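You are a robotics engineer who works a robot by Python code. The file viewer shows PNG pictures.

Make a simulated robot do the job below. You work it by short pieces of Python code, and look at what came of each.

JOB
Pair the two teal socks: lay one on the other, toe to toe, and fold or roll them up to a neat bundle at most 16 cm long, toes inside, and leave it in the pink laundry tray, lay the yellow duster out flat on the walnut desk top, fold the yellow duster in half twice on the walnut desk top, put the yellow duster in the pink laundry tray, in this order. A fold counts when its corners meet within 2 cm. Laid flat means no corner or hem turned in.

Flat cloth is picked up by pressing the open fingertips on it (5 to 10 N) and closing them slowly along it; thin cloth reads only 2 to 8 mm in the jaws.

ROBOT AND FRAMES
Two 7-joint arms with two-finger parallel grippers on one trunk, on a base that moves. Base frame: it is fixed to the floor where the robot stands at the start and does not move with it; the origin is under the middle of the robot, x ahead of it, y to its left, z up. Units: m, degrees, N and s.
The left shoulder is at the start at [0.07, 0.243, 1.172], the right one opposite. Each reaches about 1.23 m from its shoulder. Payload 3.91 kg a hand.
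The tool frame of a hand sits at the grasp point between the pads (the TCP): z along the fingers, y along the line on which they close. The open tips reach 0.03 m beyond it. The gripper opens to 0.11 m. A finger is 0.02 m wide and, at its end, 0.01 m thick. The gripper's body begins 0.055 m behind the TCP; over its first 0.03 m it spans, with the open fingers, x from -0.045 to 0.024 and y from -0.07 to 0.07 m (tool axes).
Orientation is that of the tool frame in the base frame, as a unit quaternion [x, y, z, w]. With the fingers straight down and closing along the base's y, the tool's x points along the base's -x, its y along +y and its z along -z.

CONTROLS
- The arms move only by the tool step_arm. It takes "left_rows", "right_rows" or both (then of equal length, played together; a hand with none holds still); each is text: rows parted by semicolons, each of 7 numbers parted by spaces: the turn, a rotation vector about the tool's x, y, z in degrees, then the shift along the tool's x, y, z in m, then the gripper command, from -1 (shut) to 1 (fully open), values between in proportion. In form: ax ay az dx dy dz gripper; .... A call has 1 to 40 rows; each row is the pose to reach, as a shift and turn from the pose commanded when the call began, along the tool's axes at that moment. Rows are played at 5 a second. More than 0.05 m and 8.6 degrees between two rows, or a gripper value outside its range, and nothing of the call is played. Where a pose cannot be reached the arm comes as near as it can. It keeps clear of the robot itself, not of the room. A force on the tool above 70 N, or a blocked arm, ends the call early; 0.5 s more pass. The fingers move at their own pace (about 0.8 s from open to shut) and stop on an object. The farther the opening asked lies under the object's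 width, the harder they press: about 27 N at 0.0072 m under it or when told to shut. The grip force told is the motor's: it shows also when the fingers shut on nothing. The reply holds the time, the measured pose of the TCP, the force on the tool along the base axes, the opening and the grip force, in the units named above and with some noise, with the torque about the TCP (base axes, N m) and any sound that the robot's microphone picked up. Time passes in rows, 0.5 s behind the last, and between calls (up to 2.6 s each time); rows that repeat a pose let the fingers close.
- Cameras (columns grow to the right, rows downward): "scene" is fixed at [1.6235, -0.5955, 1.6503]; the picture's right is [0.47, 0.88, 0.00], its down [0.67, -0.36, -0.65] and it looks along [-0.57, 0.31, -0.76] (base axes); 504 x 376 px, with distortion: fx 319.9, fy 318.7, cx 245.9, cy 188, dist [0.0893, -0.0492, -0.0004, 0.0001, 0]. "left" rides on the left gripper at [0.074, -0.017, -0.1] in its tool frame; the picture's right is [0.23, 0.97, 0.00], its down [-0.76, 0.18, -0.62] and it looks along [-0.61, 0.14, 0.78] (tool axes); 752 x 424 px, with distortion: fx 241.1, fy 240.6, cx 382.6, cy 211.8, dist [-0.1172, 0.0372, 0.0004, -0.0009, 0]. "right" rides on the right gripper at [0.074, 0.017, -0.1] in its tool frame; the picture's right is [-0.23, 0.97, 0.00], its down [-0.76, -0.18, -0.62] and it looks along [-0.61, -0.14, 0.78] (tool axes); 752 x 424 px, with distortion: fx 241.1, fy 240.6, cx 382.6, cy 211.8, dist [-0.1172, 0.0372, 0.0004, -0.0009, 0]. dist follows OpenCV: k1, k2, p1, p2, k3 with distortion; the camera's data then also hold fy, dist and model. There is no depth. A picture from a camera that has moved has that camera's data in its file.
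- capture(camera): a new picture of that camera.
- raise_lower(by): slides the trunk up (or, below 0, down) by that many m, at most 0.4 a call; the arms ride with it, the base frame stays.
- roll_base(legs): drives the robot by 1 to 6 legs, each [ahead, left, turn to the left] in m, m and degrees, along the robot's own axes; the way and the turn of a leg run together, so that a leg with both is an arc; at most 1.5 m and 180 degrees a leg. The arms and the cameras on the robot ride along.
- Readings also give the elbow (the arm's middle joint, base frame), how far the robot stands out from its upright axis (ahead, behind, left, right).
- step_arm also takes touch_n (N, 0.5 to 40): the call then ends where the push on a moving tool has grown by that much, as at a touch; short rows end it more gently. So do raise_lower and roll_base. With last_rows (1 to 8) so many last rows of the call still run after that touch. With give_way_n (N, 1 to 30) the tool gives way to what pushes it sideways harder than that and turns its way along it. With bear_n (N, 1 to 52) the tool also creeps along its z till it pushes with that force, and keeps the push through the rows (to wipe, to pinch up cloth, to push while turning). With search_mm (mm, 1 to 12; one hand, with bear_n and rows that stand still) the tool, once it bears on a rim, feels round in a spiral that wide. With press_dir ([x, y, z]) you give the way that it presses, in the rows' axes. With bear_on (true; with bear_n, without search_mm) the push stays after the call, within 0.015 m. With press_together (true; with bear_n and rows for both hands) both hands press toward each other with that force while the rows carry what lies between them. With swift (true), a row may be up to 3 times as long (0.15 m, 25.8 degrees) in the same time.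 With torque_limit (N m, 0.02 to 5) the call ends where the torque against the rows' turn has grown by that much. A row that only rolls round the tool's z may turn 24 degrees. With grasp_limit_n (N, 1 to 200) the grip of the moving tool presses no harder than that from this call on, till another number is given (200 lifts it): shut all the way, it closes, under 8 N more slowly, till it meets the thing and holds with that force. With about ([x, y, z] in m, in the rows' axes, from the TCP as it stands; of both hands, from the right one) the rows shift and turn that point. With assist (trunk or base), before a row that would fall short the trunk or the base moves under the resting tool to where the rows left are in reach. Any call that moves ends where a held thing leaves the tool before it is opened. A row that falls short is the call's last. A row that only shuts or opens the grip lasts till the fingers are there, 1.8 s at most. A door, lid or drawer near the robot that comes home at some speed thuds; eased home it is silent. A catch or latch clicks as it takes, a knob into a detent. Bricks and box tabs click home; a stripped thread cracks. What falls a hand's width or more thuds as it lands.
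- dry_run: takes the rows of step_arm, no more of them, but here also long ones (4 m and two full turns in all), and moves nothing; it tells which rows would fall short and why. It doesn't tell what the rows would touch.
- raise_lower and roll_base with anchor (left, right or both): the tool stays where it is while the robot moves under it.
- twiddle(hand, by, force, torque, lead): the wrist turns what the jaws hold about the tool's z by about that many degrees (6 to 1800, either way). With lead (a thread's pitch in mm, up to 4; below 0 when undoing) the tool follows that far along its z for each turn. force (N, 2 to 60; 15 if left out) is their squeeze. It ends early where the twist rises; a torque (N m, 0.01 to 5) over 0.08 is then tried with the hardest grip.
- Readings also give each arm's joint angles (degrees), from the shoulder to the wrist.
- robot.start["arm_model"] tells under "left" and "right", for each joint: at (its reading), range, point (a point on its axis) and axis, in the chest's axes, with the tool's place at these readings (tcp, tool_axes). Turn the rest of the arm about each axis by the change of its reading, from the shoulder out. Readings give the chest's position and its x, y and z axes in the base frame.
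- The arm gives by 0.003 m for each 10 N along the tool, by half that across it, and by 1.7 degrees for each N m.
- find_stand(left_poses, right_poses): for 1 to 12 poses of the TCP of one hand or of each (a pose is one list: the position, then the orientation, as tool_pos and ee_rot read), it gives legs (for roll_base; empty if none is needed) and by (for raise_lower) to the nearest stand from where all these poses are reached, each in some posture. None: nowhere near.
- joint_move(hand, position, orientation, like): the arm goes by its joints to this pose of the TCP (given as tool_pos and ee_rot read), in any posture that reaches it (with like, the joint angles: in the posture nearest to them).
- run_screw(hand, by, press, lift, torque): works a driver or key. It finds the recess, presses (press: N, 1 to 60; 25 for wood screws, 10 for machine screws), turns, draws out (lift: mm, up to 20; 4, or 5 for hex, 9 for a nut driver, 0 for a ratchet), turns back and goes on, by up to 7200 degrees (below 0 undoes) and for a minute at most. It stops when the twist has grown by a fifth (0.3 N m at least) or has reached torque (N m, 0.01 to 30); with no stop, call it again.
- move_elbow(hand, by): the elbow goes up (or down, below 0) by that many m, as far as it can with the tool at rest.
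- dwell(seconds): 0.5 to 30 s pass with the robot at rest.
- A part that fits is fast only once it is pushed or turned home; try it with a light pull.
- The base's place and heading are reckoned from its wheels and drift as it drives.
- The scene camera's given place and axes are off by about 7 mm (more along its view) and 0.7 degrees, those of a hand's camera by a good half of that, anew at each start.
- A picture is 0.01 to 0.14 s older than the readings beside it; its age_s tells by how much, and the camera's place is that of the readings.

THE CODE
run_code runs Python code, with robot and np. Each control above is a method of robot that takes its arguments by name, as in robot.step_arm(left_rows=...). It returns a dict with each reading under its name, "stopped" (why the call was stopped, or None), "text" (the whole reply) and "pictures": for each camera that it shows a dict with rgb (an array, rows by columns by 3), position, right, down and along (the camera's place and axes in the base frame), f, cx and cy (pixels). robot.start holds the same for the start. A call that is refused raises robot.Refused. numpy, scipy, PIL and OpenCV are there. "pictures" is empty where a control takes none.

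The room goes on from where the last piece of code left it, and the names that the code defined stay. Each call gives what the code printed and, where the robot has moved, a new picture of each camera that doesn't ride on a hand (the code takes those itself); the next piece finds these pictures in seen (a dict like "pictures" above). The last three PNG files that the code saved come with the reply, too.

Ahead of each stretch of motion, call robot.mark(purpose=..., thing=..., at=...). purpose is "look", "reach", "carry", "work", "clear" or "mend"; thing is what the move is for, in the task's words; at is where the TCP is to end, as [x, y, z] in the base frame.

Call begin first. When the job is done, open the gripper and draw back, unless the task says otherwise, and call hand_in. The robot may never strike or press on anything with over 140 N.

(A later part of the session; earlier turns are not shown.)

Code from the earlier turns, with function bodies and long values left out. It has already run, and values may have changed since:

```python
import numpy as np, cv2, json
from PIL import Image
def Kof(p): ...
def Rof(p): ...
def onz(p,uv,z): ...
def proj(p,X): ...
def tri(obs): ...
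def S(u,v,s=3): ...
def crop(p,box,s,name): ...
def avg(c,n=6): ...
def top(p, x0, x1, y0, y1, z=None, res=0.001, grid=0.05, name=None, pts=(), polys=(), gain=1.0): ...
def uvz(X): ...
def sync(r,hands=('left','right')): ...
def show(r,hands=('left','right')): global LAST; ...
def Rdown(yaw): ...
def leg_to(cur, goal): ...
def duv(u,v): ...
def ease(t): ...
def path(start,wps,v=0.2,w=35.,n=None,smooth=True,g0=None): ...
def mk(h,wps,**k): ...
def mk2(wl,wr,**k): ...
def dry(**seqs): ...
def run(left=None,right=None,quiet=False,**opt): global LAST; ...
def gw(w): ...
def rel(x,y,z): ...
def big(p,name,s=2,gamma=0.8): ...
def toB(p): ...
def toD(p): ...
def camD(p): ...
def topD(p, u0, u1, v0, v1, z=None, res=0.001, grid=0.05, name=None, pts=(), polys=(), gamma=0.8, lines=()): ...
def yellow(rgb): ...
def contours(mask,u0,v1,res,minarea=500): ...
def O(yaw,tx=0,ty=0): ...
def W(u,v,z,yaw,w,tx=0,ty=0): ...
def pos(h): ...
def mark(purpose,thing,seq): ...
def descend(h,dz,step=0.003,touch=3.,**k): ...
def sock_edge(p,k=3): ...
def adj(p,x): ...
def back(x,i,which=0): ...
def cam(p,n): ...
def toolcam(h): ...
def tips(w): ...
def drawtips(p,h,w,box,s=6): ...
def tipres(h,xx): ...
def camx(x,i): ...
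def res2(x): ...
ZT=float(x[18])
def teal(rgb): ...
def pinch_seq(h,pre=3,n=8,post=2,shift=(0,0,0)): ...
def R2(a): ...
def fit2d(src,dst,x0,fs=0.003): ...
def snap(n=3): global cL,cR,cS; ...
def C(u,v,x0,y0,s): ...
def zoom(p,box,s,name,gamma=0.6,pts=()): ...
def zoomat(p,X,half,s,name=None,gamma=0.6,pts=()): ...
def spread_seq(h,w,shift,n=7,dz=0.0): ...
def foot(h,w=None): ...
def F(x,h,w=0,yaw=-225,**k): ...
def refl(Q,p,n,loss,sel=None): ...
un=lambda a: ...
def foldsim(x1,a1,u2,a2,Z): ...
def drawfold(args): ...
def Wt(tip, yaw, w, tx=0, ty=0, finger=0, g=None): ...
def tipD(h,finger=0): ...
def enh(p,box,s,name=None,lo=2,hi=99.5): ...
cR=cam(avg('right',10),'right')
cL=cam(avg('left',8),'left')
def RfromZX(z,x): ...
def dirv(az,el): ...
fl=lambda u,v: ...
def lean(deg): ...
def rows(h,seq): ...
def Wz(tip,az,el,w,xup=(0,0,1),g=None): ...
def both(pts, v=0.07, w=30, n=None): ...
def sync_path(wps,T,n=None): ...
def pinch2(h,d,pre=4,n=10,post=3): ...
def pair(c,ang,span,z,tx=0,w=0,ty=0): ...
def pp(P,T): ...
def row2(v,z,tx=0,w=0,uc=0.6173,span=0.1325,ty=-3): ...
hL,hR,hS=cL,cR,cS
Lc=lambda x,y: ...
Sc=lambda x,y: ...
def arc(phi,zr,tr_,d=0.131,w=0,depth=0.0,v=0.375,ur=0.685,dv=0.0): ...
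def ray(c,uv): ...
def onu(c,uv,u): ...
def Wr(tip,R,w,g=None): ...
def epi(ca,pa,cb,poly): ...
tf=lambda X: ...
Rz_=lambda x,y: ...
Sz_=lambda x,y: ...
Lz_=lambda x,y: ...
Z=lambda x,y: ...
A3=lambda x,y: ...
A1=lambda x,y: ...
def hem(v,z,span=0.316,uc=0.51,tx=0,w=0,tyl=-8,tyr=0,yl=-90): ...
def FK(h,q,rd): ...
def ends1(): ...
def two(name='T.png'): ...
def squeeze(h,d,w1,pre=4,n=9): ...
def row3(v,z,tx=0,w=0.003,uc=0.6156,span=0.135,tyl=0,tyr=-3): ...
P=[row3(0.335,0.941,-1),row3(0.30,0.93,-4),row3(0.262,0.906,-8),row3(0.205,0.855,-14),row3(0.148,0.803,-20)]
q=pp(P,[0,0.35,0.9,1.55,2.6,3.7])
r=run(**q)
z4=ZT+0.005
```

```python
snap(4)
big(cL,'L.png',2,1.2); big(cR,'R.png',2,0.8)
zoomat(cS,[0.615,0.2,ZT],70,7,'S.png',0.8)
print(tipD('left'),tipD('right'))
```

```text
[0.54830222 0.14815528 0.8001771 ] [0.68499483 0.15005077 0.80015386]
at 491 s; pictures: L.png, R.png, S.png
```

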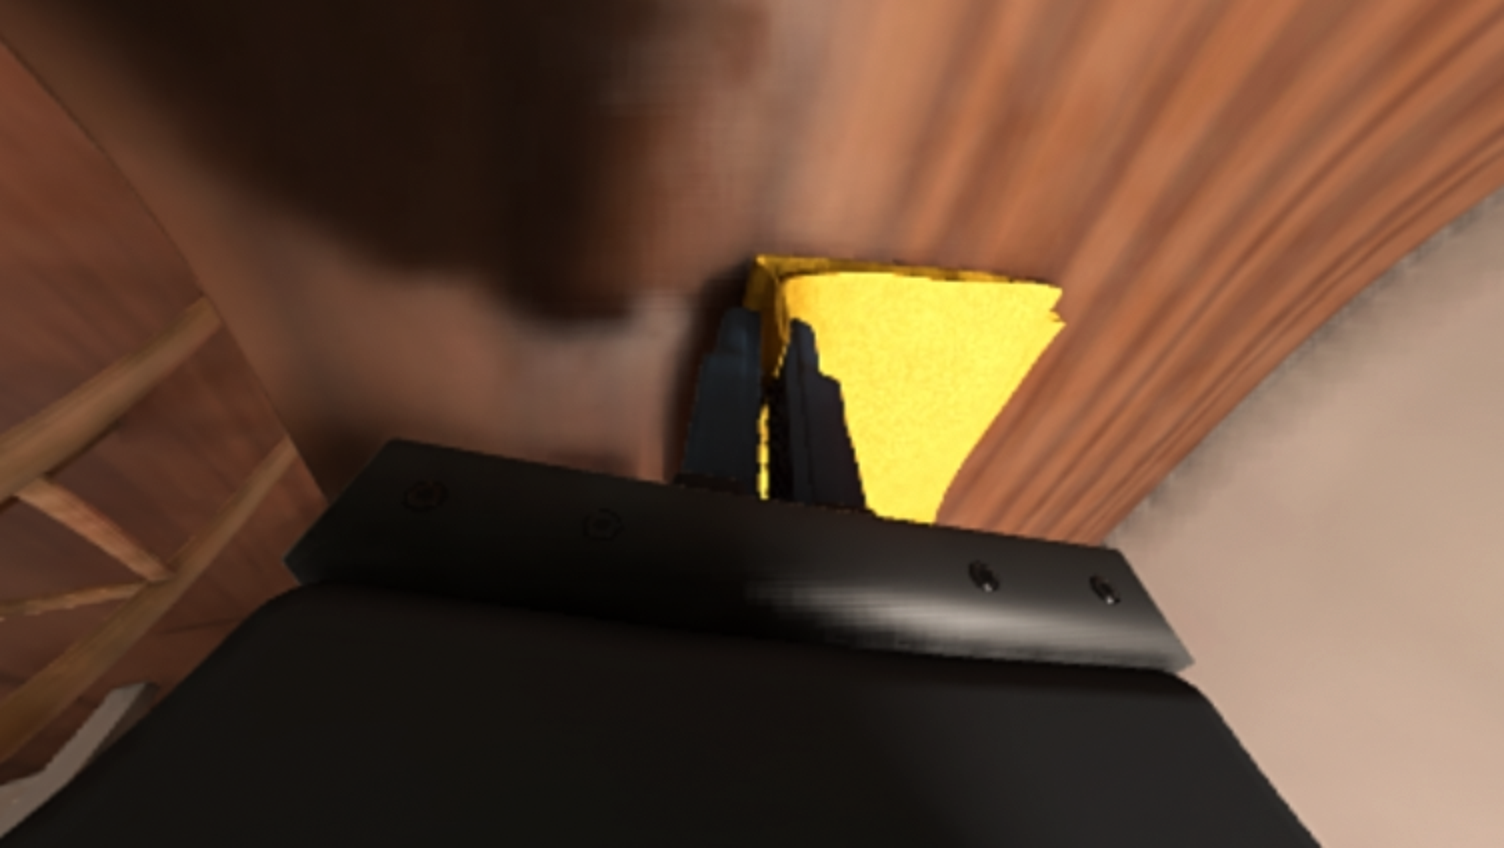

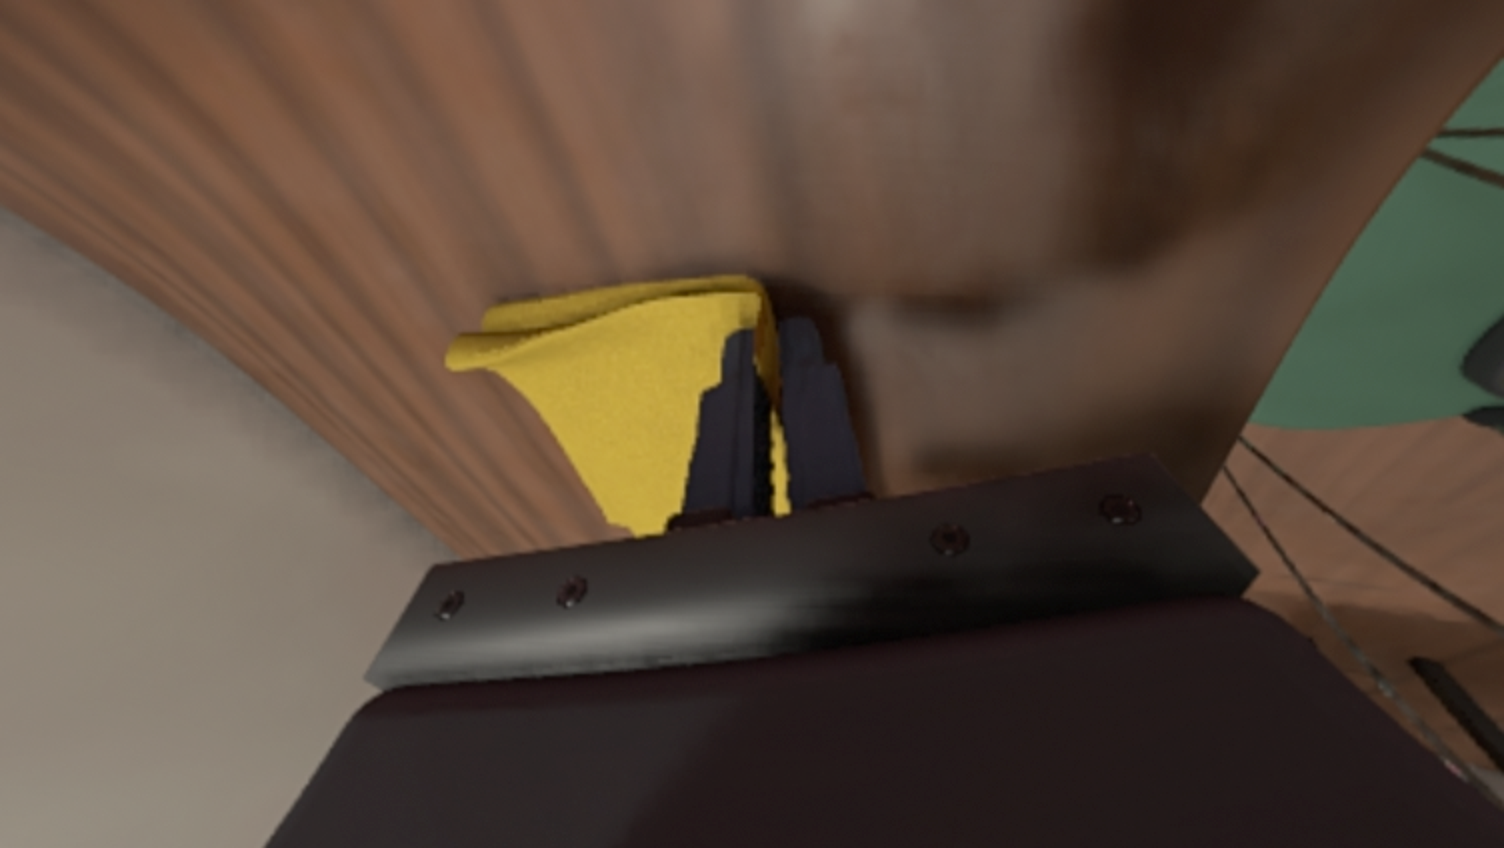

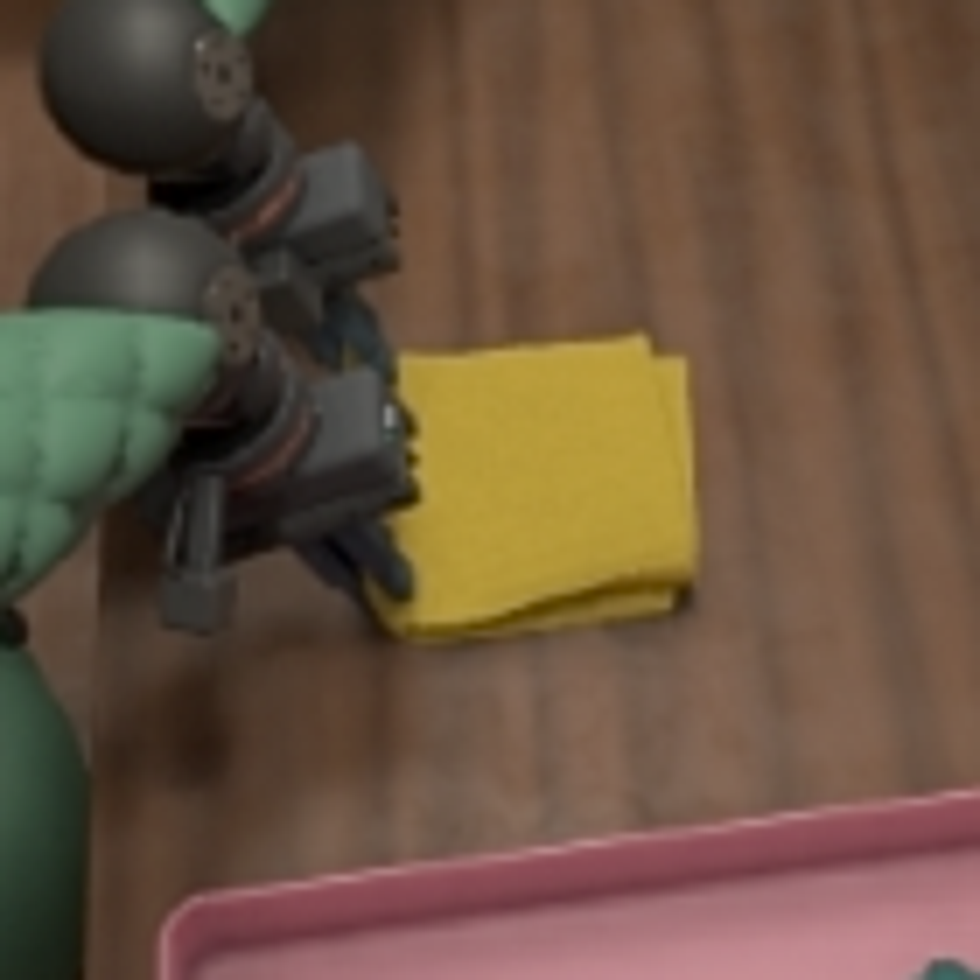

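```python
zoom(cL,(490,120,560,190),14,'A.png',2.0)
zoom(cL,(360,115,550,175),7,'B.png',1.6)
zoom(cR,(210,125,400,280),6,'C.png',0.8)
```

```text
at 491 s; pictures: A.png, B.png, C.png
```

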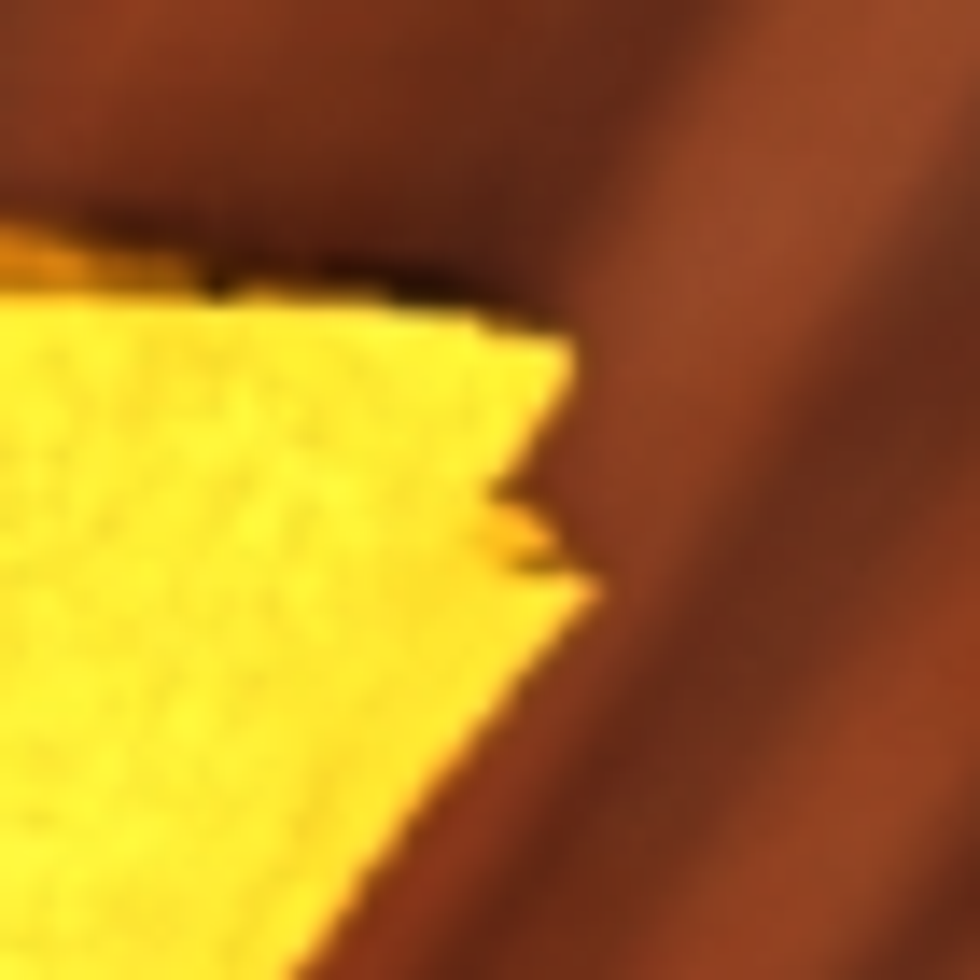

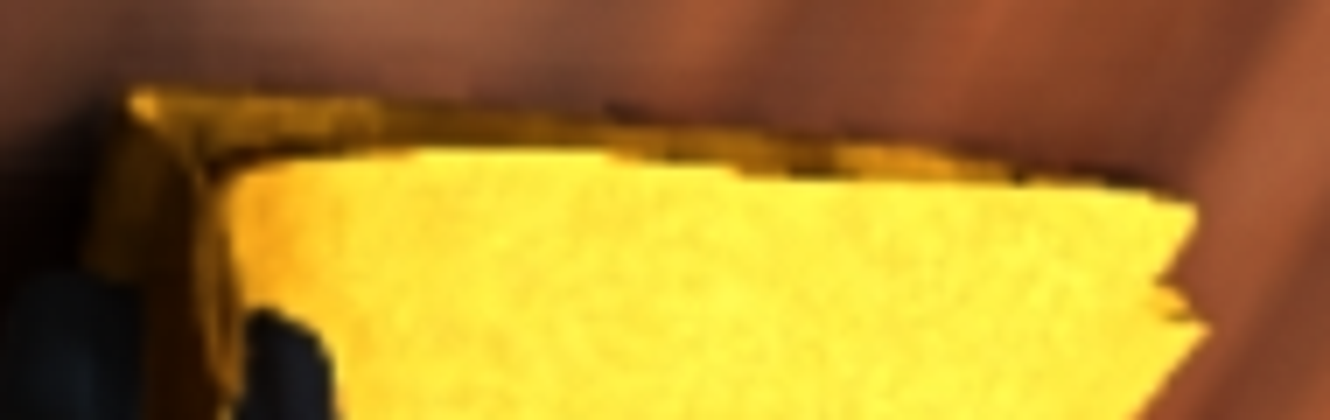

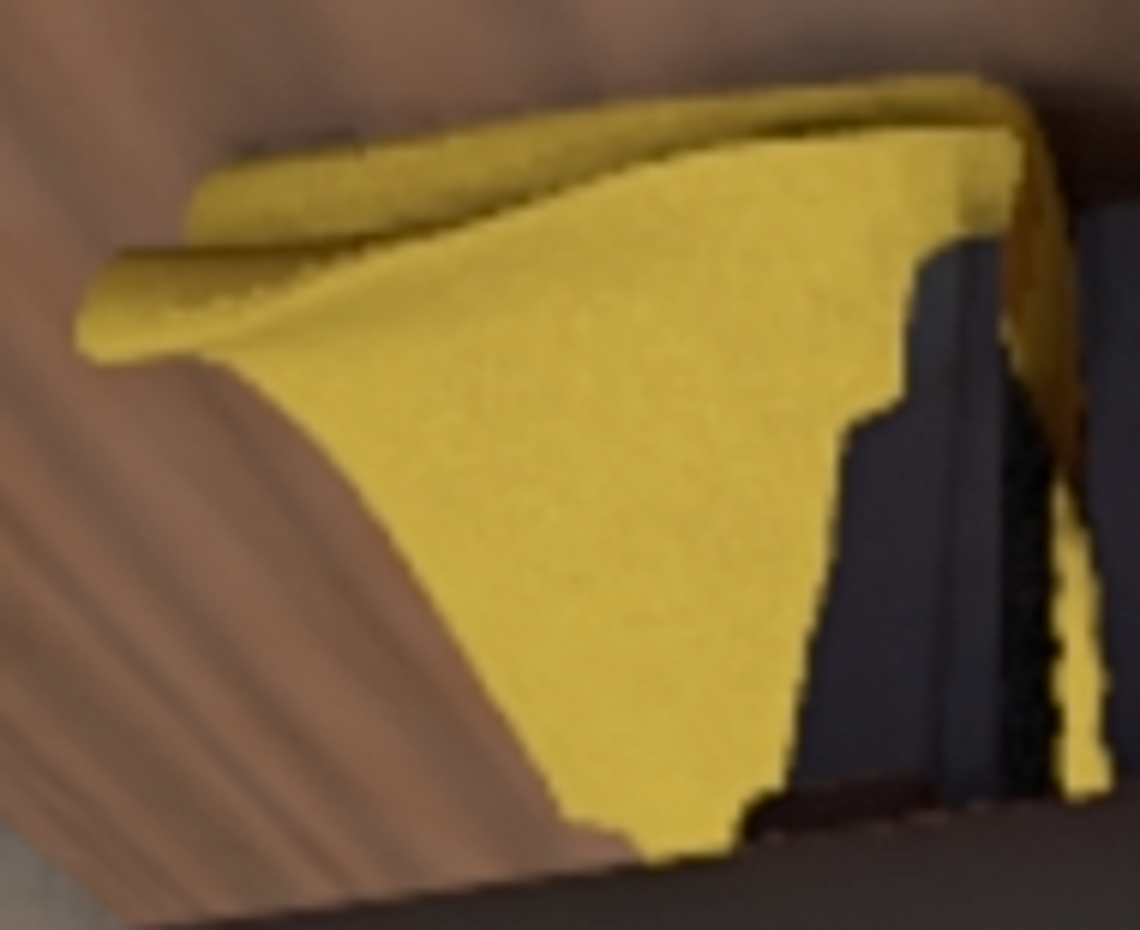

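```python
def Z(x,y,box,s): return [box[0]+x/s-0.5,box[1]+y/s-0.5]
b=(490,120,560,190)
for nm,xy in dict(A=(577,342),B=(535,505),B2=(562,548),C=(605,588)).items():
    print(nm,[np.round(onz(cL,[Z(*xy,b,14)],ZT+dz)[0],4) for dz in (0.002,0.005,0.009)])
q=proj(cS,[0.615,0.2,ZT])[0]; bS=(int(q[0]-70),int(q[1]-70))
for nm,xy in dict(A=(645,333),C=(687,355),loop=(697,560),low=(673,610)).items():
    print(nm,[np.round(onz(cS,[Z(*xy,bS,7)],ZT+dz)[0],4) for dz in (0.002,0.005,0.009)])
print(tri([(cL,Z(577,342,b,14)),(cS,Z(645,333,bS,7))]))
print(tri([(cL,Z(605,588,b,14)),(cS,Z(687,355,bS,7))]))
bR=(210,125)
print(tri([(cR,Z(85,355,bR,6)),(cS,Z(697,560,bS,7))]))
print(tri([(cR,Z(190,205,bR,6)),(cS,Z(673,605,bS,7))]))
zoomat(cS,[0.615,0.29,ZT],30,16,'S.png',1.0)
```

```text
A [array([0.5246, 0.2917, 0.7833]), array([0.5235, 0.2871, 0.7863]), array([0.5221, 0.281 , 0.7903])]
B [array([0.5359, 0.2972, 0.7833]), array([0.5346, 0.2925, 0.7863]), array([0.5328, 0.2862, 0.7903])]
B2 [array([0.5388, 0.3027, 0.7833]), array([0.5374, 0.2978, 0.7863]), array([0.5355, 0.2914, 0.7903])]
C [array([0.5414, 0.3098, 0.7833]), array([0.54  , 0.3048, 0.7863]), array([0.538 , 0.2982, 0.7903])]
A [array([0.5159, 0.2867, 0.7833]), array([0.5187, 0.2864, 0.7863]), array([0.5223, 0.2861, 0.7903])]
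C [array([0.5342, 0.3065, 0.7833]), array([0.5369, 0.3062, 0.7863]), array([0.5405, 0.3057, 0.7903])]
loop [array([0.6673, 0.294 , 0.7833]), array([0.6696, 0.2937, 0.7863]), array([0.6725, 0.2933, 0.7903])]
low [array([0.6952, 0.2788, 0.7833]), array([0.6974, 0.2786, 0.7863]), array([0.7002, 0.2782, 0.7903])]
(array([0.52221332, 0.28546417, 0.78857905]), [0.0012698239542100075, 0.001269823954210076])
(array([0.53915638, 0.30529879, 0.78717003]), [0.0012701642286143627, 0.0012701642286142695])
(array([0.69015214, 0.29108096, 0.81169318]), [0.0013787635885775537, 0.001378763588577535])
(array([0.70110608, 0.27814324, 0.79267668]), [0.0016993641398393234, 0.0016993641398390952])
at 491 s; pictures: S.png
```

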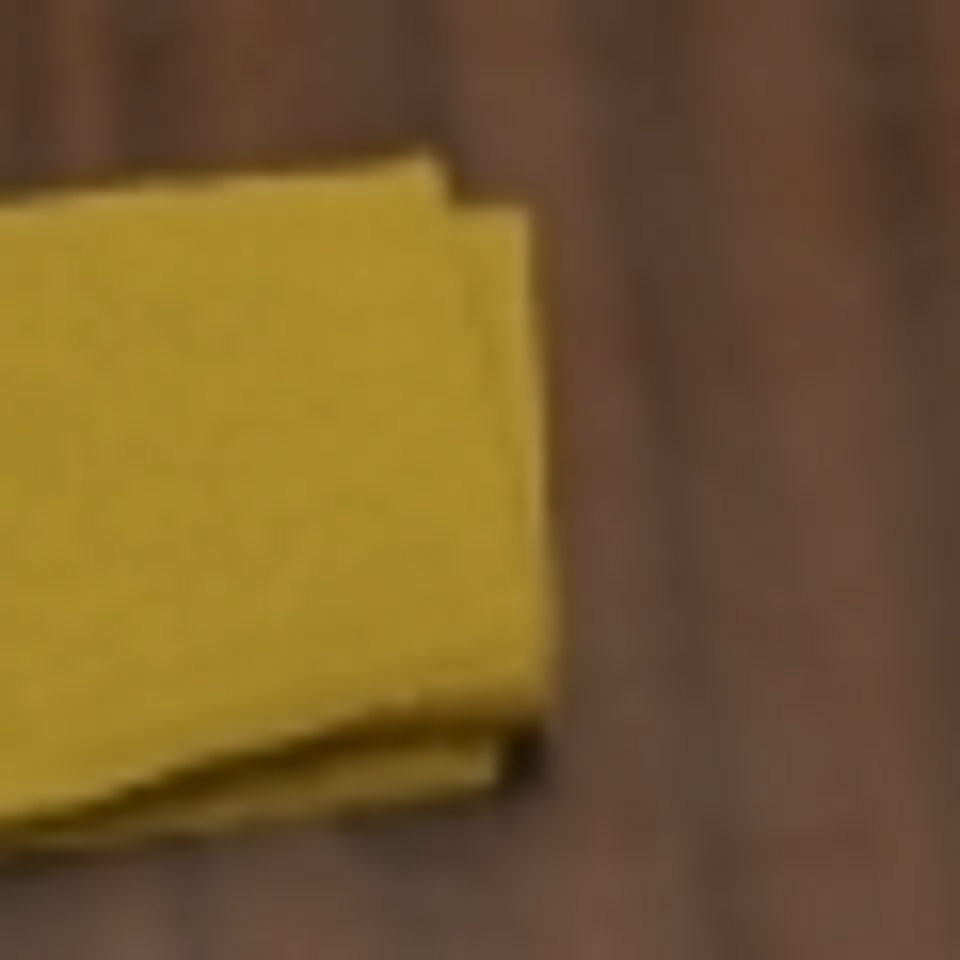

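```python
cL8=cam(avg('left',10),'left')
topD(cL8,0.49,0.58,0.10,0.33,z=ZT+0.002,res=0.0002,gamma=1.0,grid=0.01,name='A.png')
im=cL8['rgb'].astype(float)
# blue channel & green channel are not saturated
ch=np.clip((im[...,1]-20)/235,0,1)
g=(255*ch).astype(np.uint8)
Image.fromarray(g).crop((440,125,550,175)).resize((110*12,50*12),Image.NEAREST).save('B.png')
Image.fromarray(cL8['rgb']).crop((440,125,550,175)).resize((110*12,50*12),Image.LANCZOS).save('C.png')
print(cL8['position'])
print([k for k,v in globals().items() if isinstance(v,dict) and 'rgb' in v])
```

```text
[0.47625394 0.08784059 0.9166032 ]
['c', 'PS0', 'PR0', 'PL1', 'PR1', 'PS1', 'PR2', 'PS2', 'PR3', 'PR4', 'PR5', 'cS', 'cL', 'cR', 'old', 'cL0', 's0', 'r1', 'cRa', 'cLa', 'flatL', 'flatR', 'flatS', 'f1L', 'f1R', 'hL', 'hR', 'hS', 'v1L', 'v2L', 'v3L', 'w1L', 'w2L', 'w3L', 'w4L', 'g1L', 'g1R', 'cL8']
at 491 s; pictures: A.png, B.png, C.png
```

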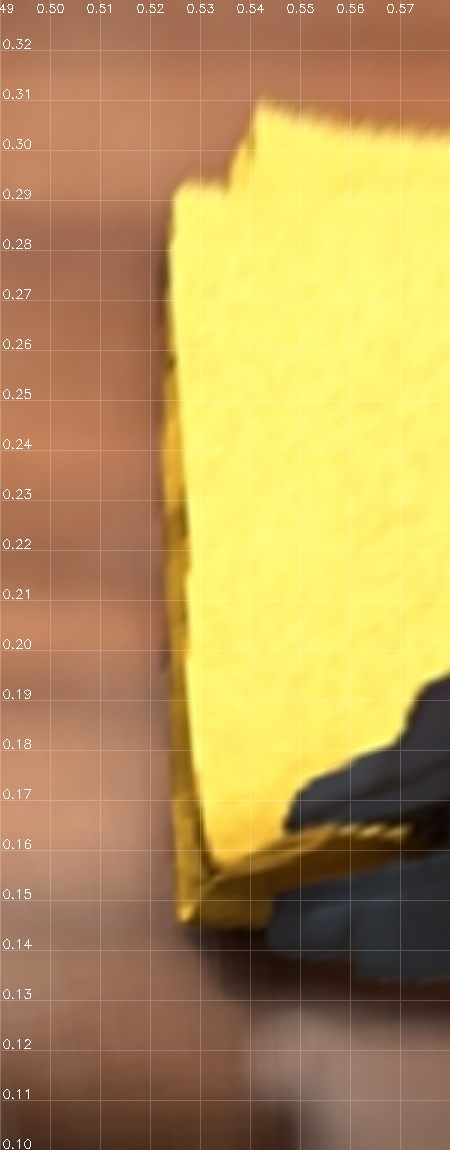

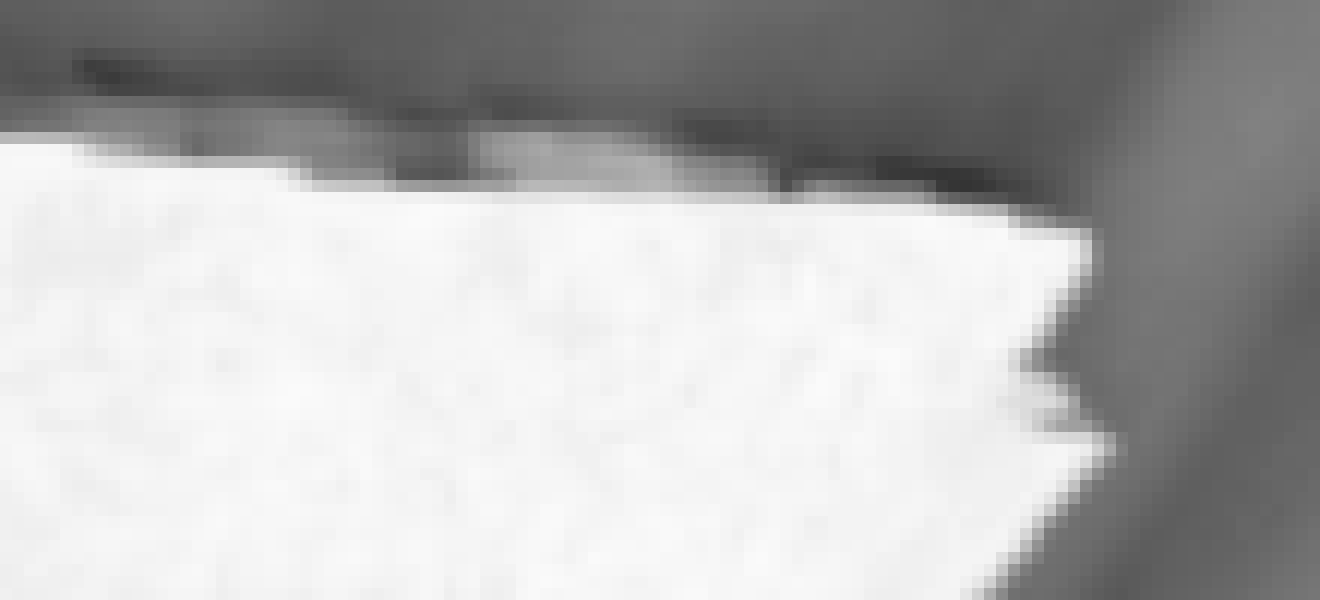

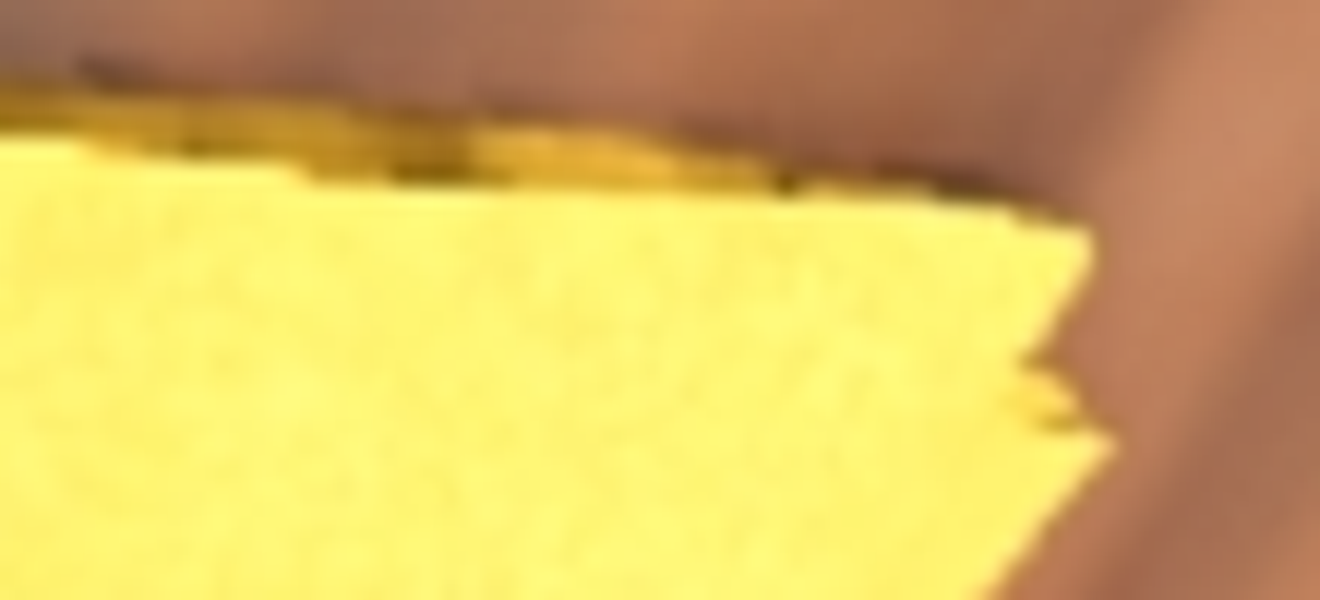

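```python
ims=[]
for k in ['hL','hR','g1L','g1R','w4L','w3L']:
    p=globals()[k]; im=p['rgb'].copy(); cv2.putText(im,k+str(np.round(p['position'],2)),(10,25),0,0.7,(255,255,255),2); ims.append(im)
Image.fromarray(np.vstack([np.hstack(ims[i:i+2]) for i in (0,2,4)])).save('A.png')
```

```text
at 491 s; pictures: A.png
```

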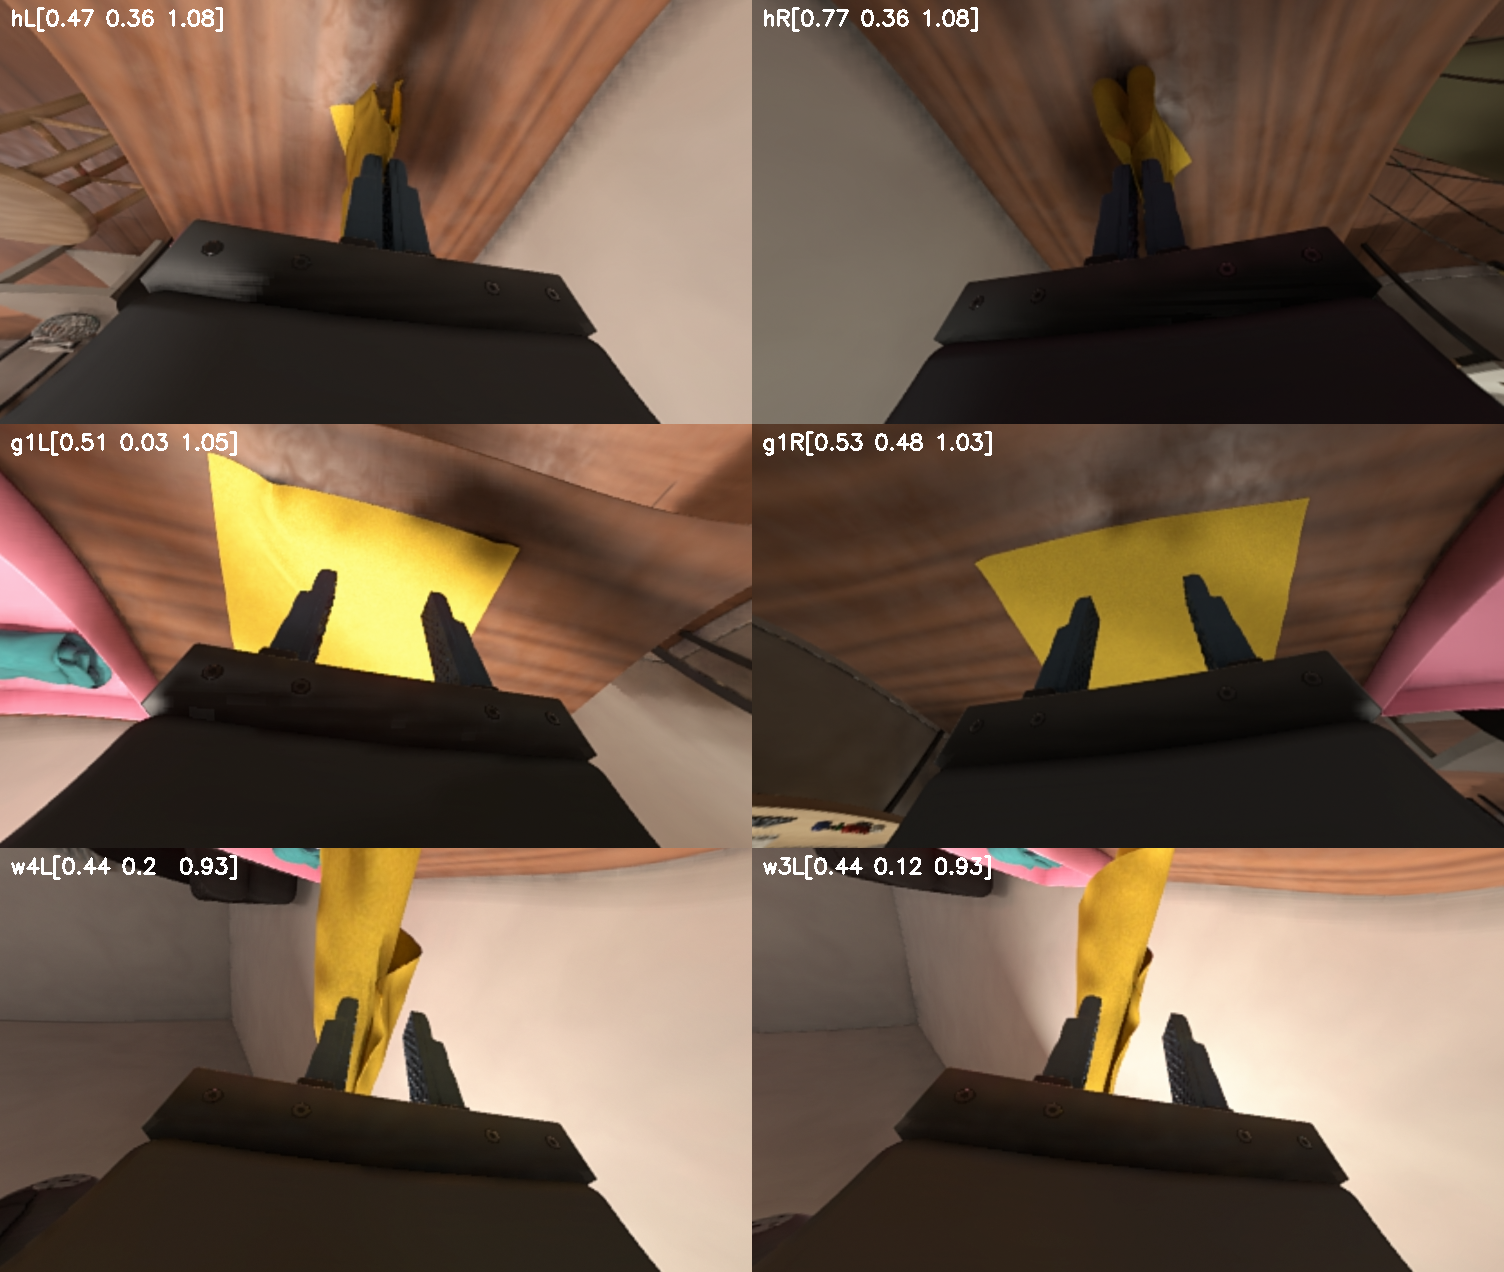

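```python
zoom(cL8,(350,120,440,260),8,'A.png',0.55)
zoom(cR,(340,130,430,270),8,'B.png',0.45)
a=zoom(hL,(320,65,420,215),6,None,0.7); b=zoom(hR,(330,55,450,205),6,None,0.6)
Image.fromarray(np.hstack([a,b])).save('C.png')
```

```text
at 491 s; pictures: A.png, B.png, C.png
```

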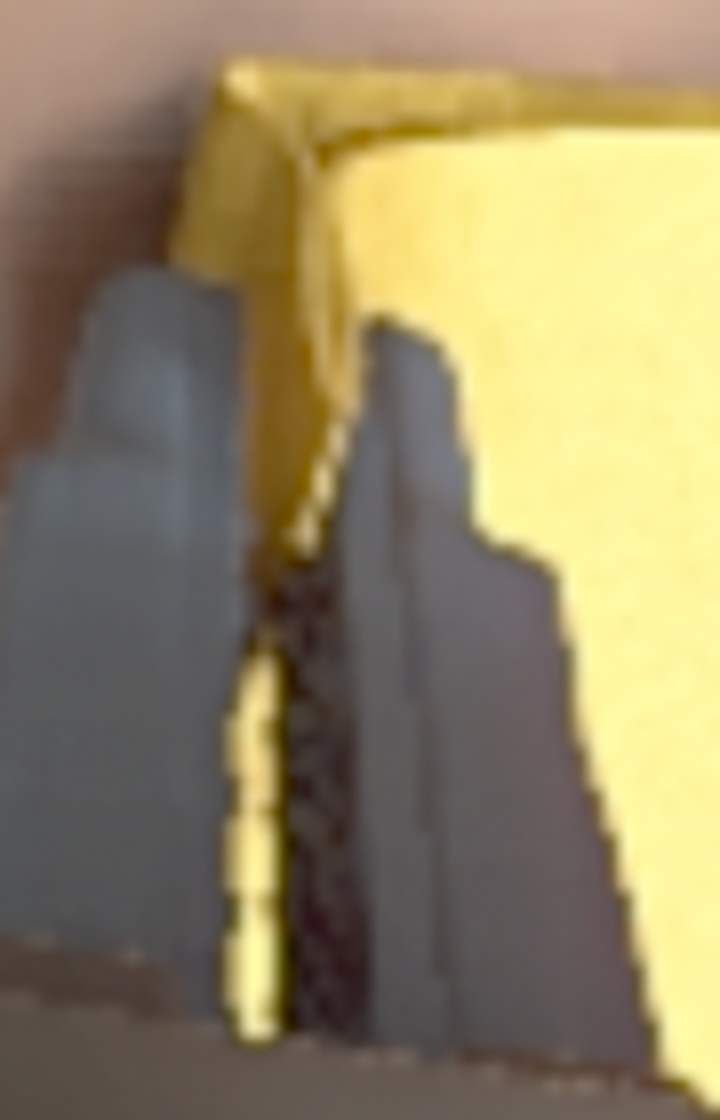

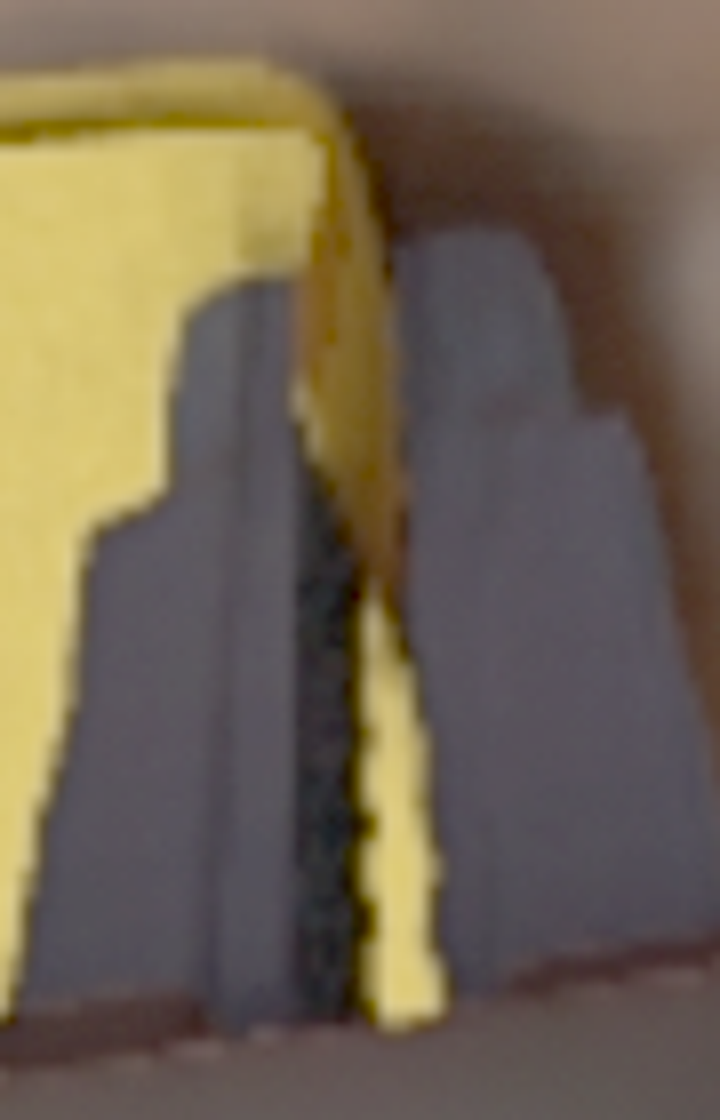

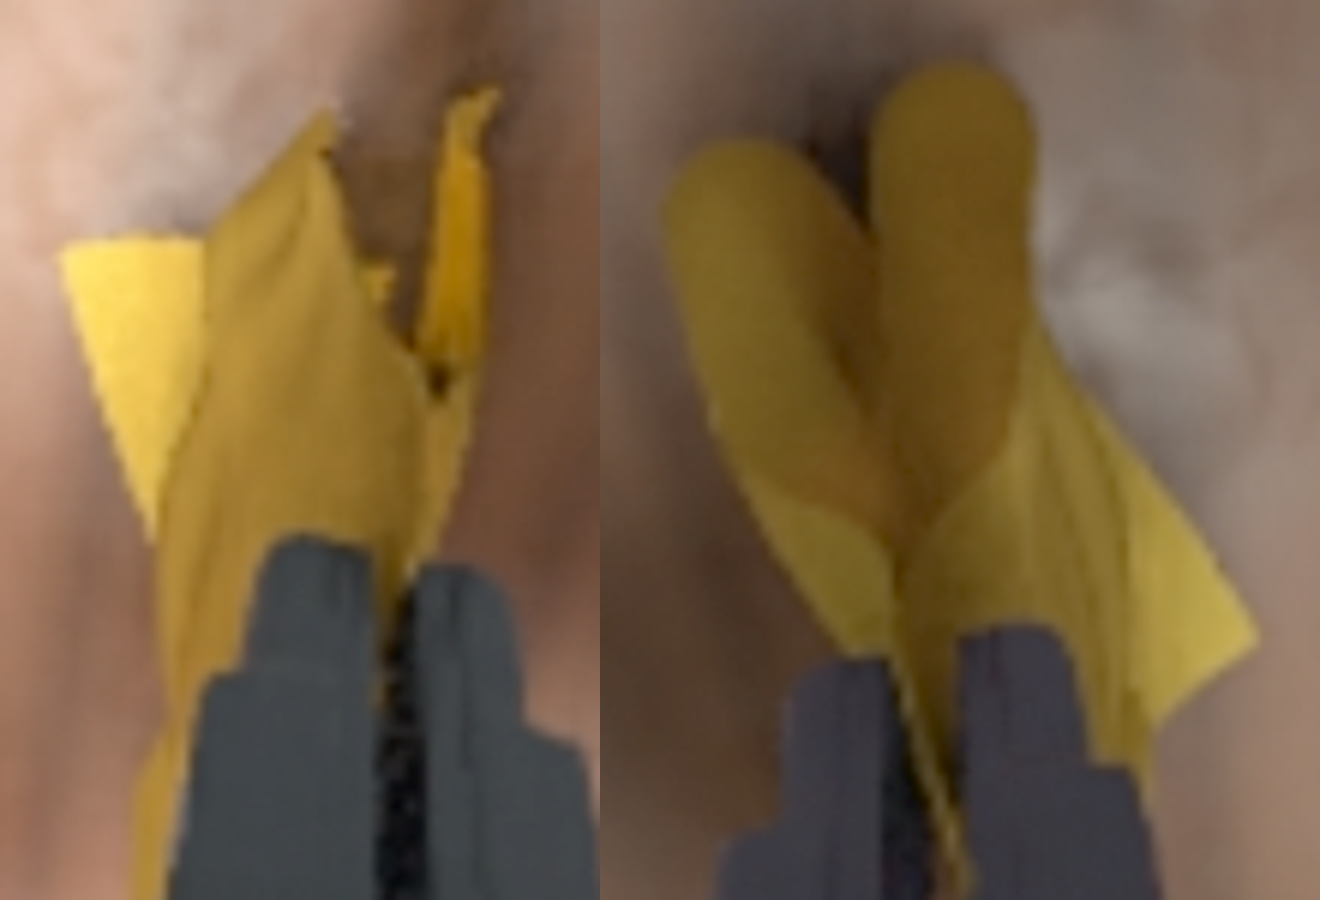

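```python
P=[row3(0.133,0.802,-20,w=0.036),row3(0.108,0.815,-20,w=0.04),row3(0.105,0.85,-14,w=0.04),row3(0.135,0.885,-5,w=0.045)]
q=pp(P,[0.8,1.5,2.0,2.6])
d=dry(**q)
robot.mark(purpose='clear',thing='yellow duster',at=[round(float(x),4) for x in q['left'][-1][0]])
r=run(**q)
print(toD(np.array(r['left_elbow'])),toD(np.array(r['right_elbow'])))
```

```text
Traceback (most recent call last):
  File "code198", line 2, in <module>
    q=pp(P,[0.8,1.5,2.0,2.6])
  File "code117", line 4, in pp
    def pp(P,T): return sync_path(dict(left=[p[0] for p in P],right=[p[1] for p in P]),T)
                        ~~~~~~~~~^^^^^^^^^^^^^^^^^^^^^^^^^^^^^^^^^^^^^^^^^^^^^^^^^^^^^^^^
  File "code92", line 14, in sync_path
    f=PchipInterpolator(T,np.array([CMD[h][0]]+[a[0] for a in w_])); sl_=Slerp(T,Rot.concatenate([CMD[h][1]]+[a[1] for a in w_])); gs=[GR[h]]+[a[2] for a in w_]
ValueError: The length of `y` along `axis`=0 doesn't match the length of `x`
at 491 s; pictures: none, as the robot has not moved
```

```python
snap(4)
big(cL,'L.png',2,1.2); big(cR,'R.png',2,0.8)
zoomat(cS,[0.615,0.2,ZT],70,7,'S.png',0.8)
```

```text
at 491 s; pictures: L.png, R.png, S.png
```

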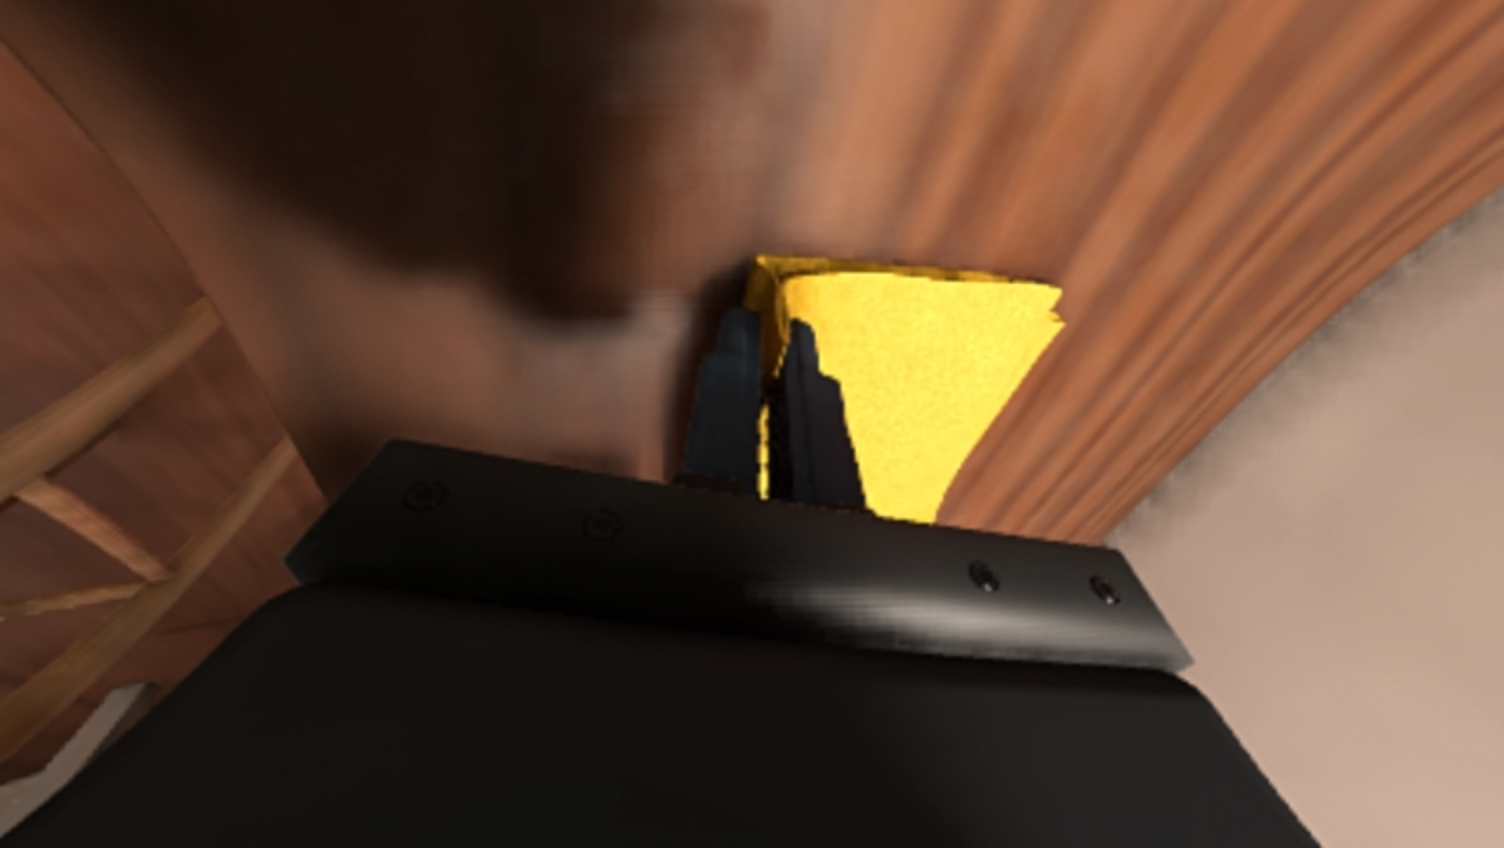

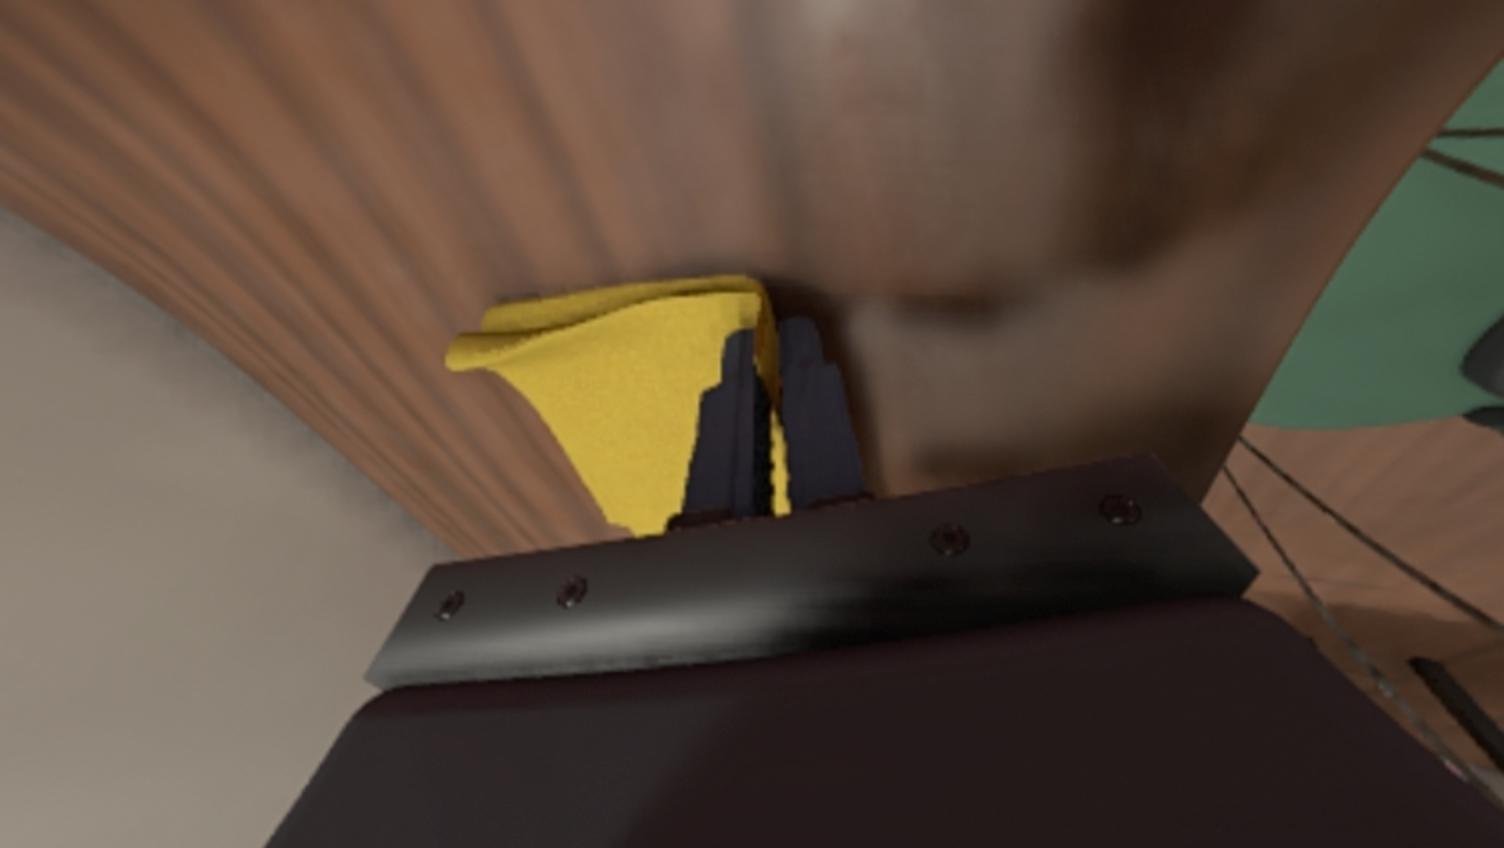

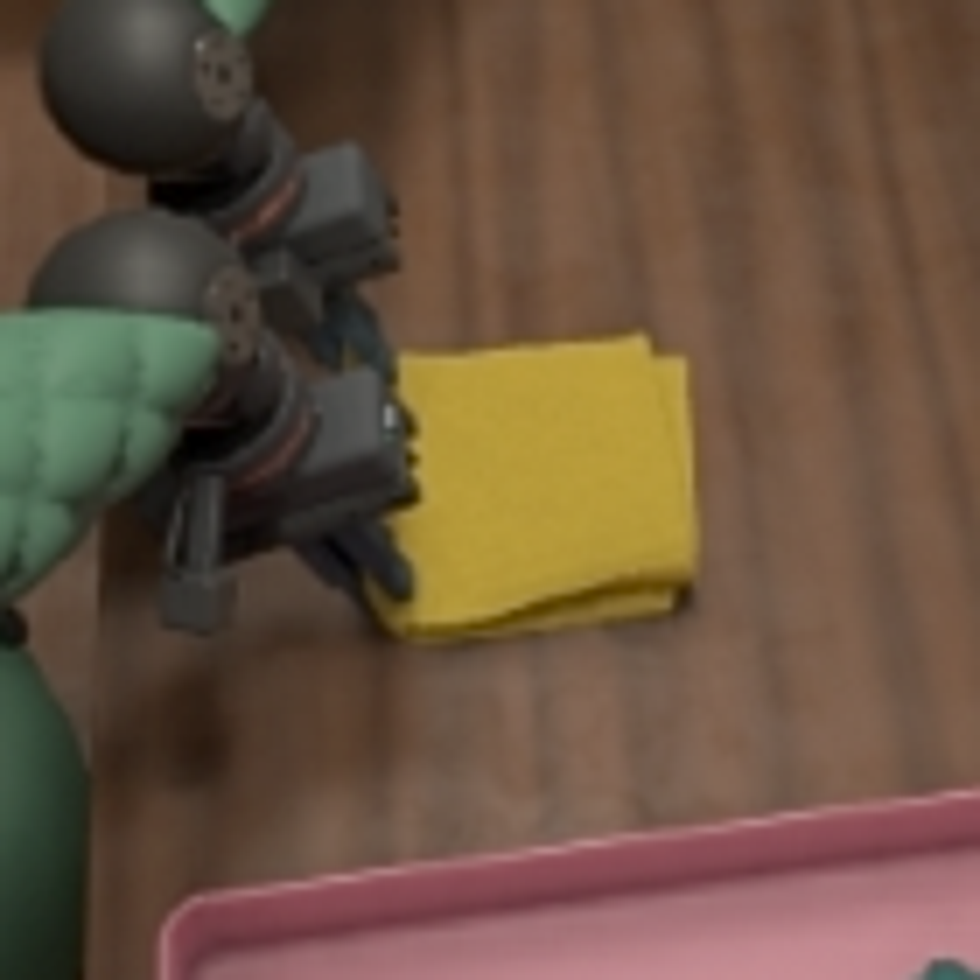

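```python
q=pp(P,[0,0.8,1.5,2.0,2.6])
d=dry(**q)
```

```text
DRY every row is in reach
at 491 s; pictures: scene
```

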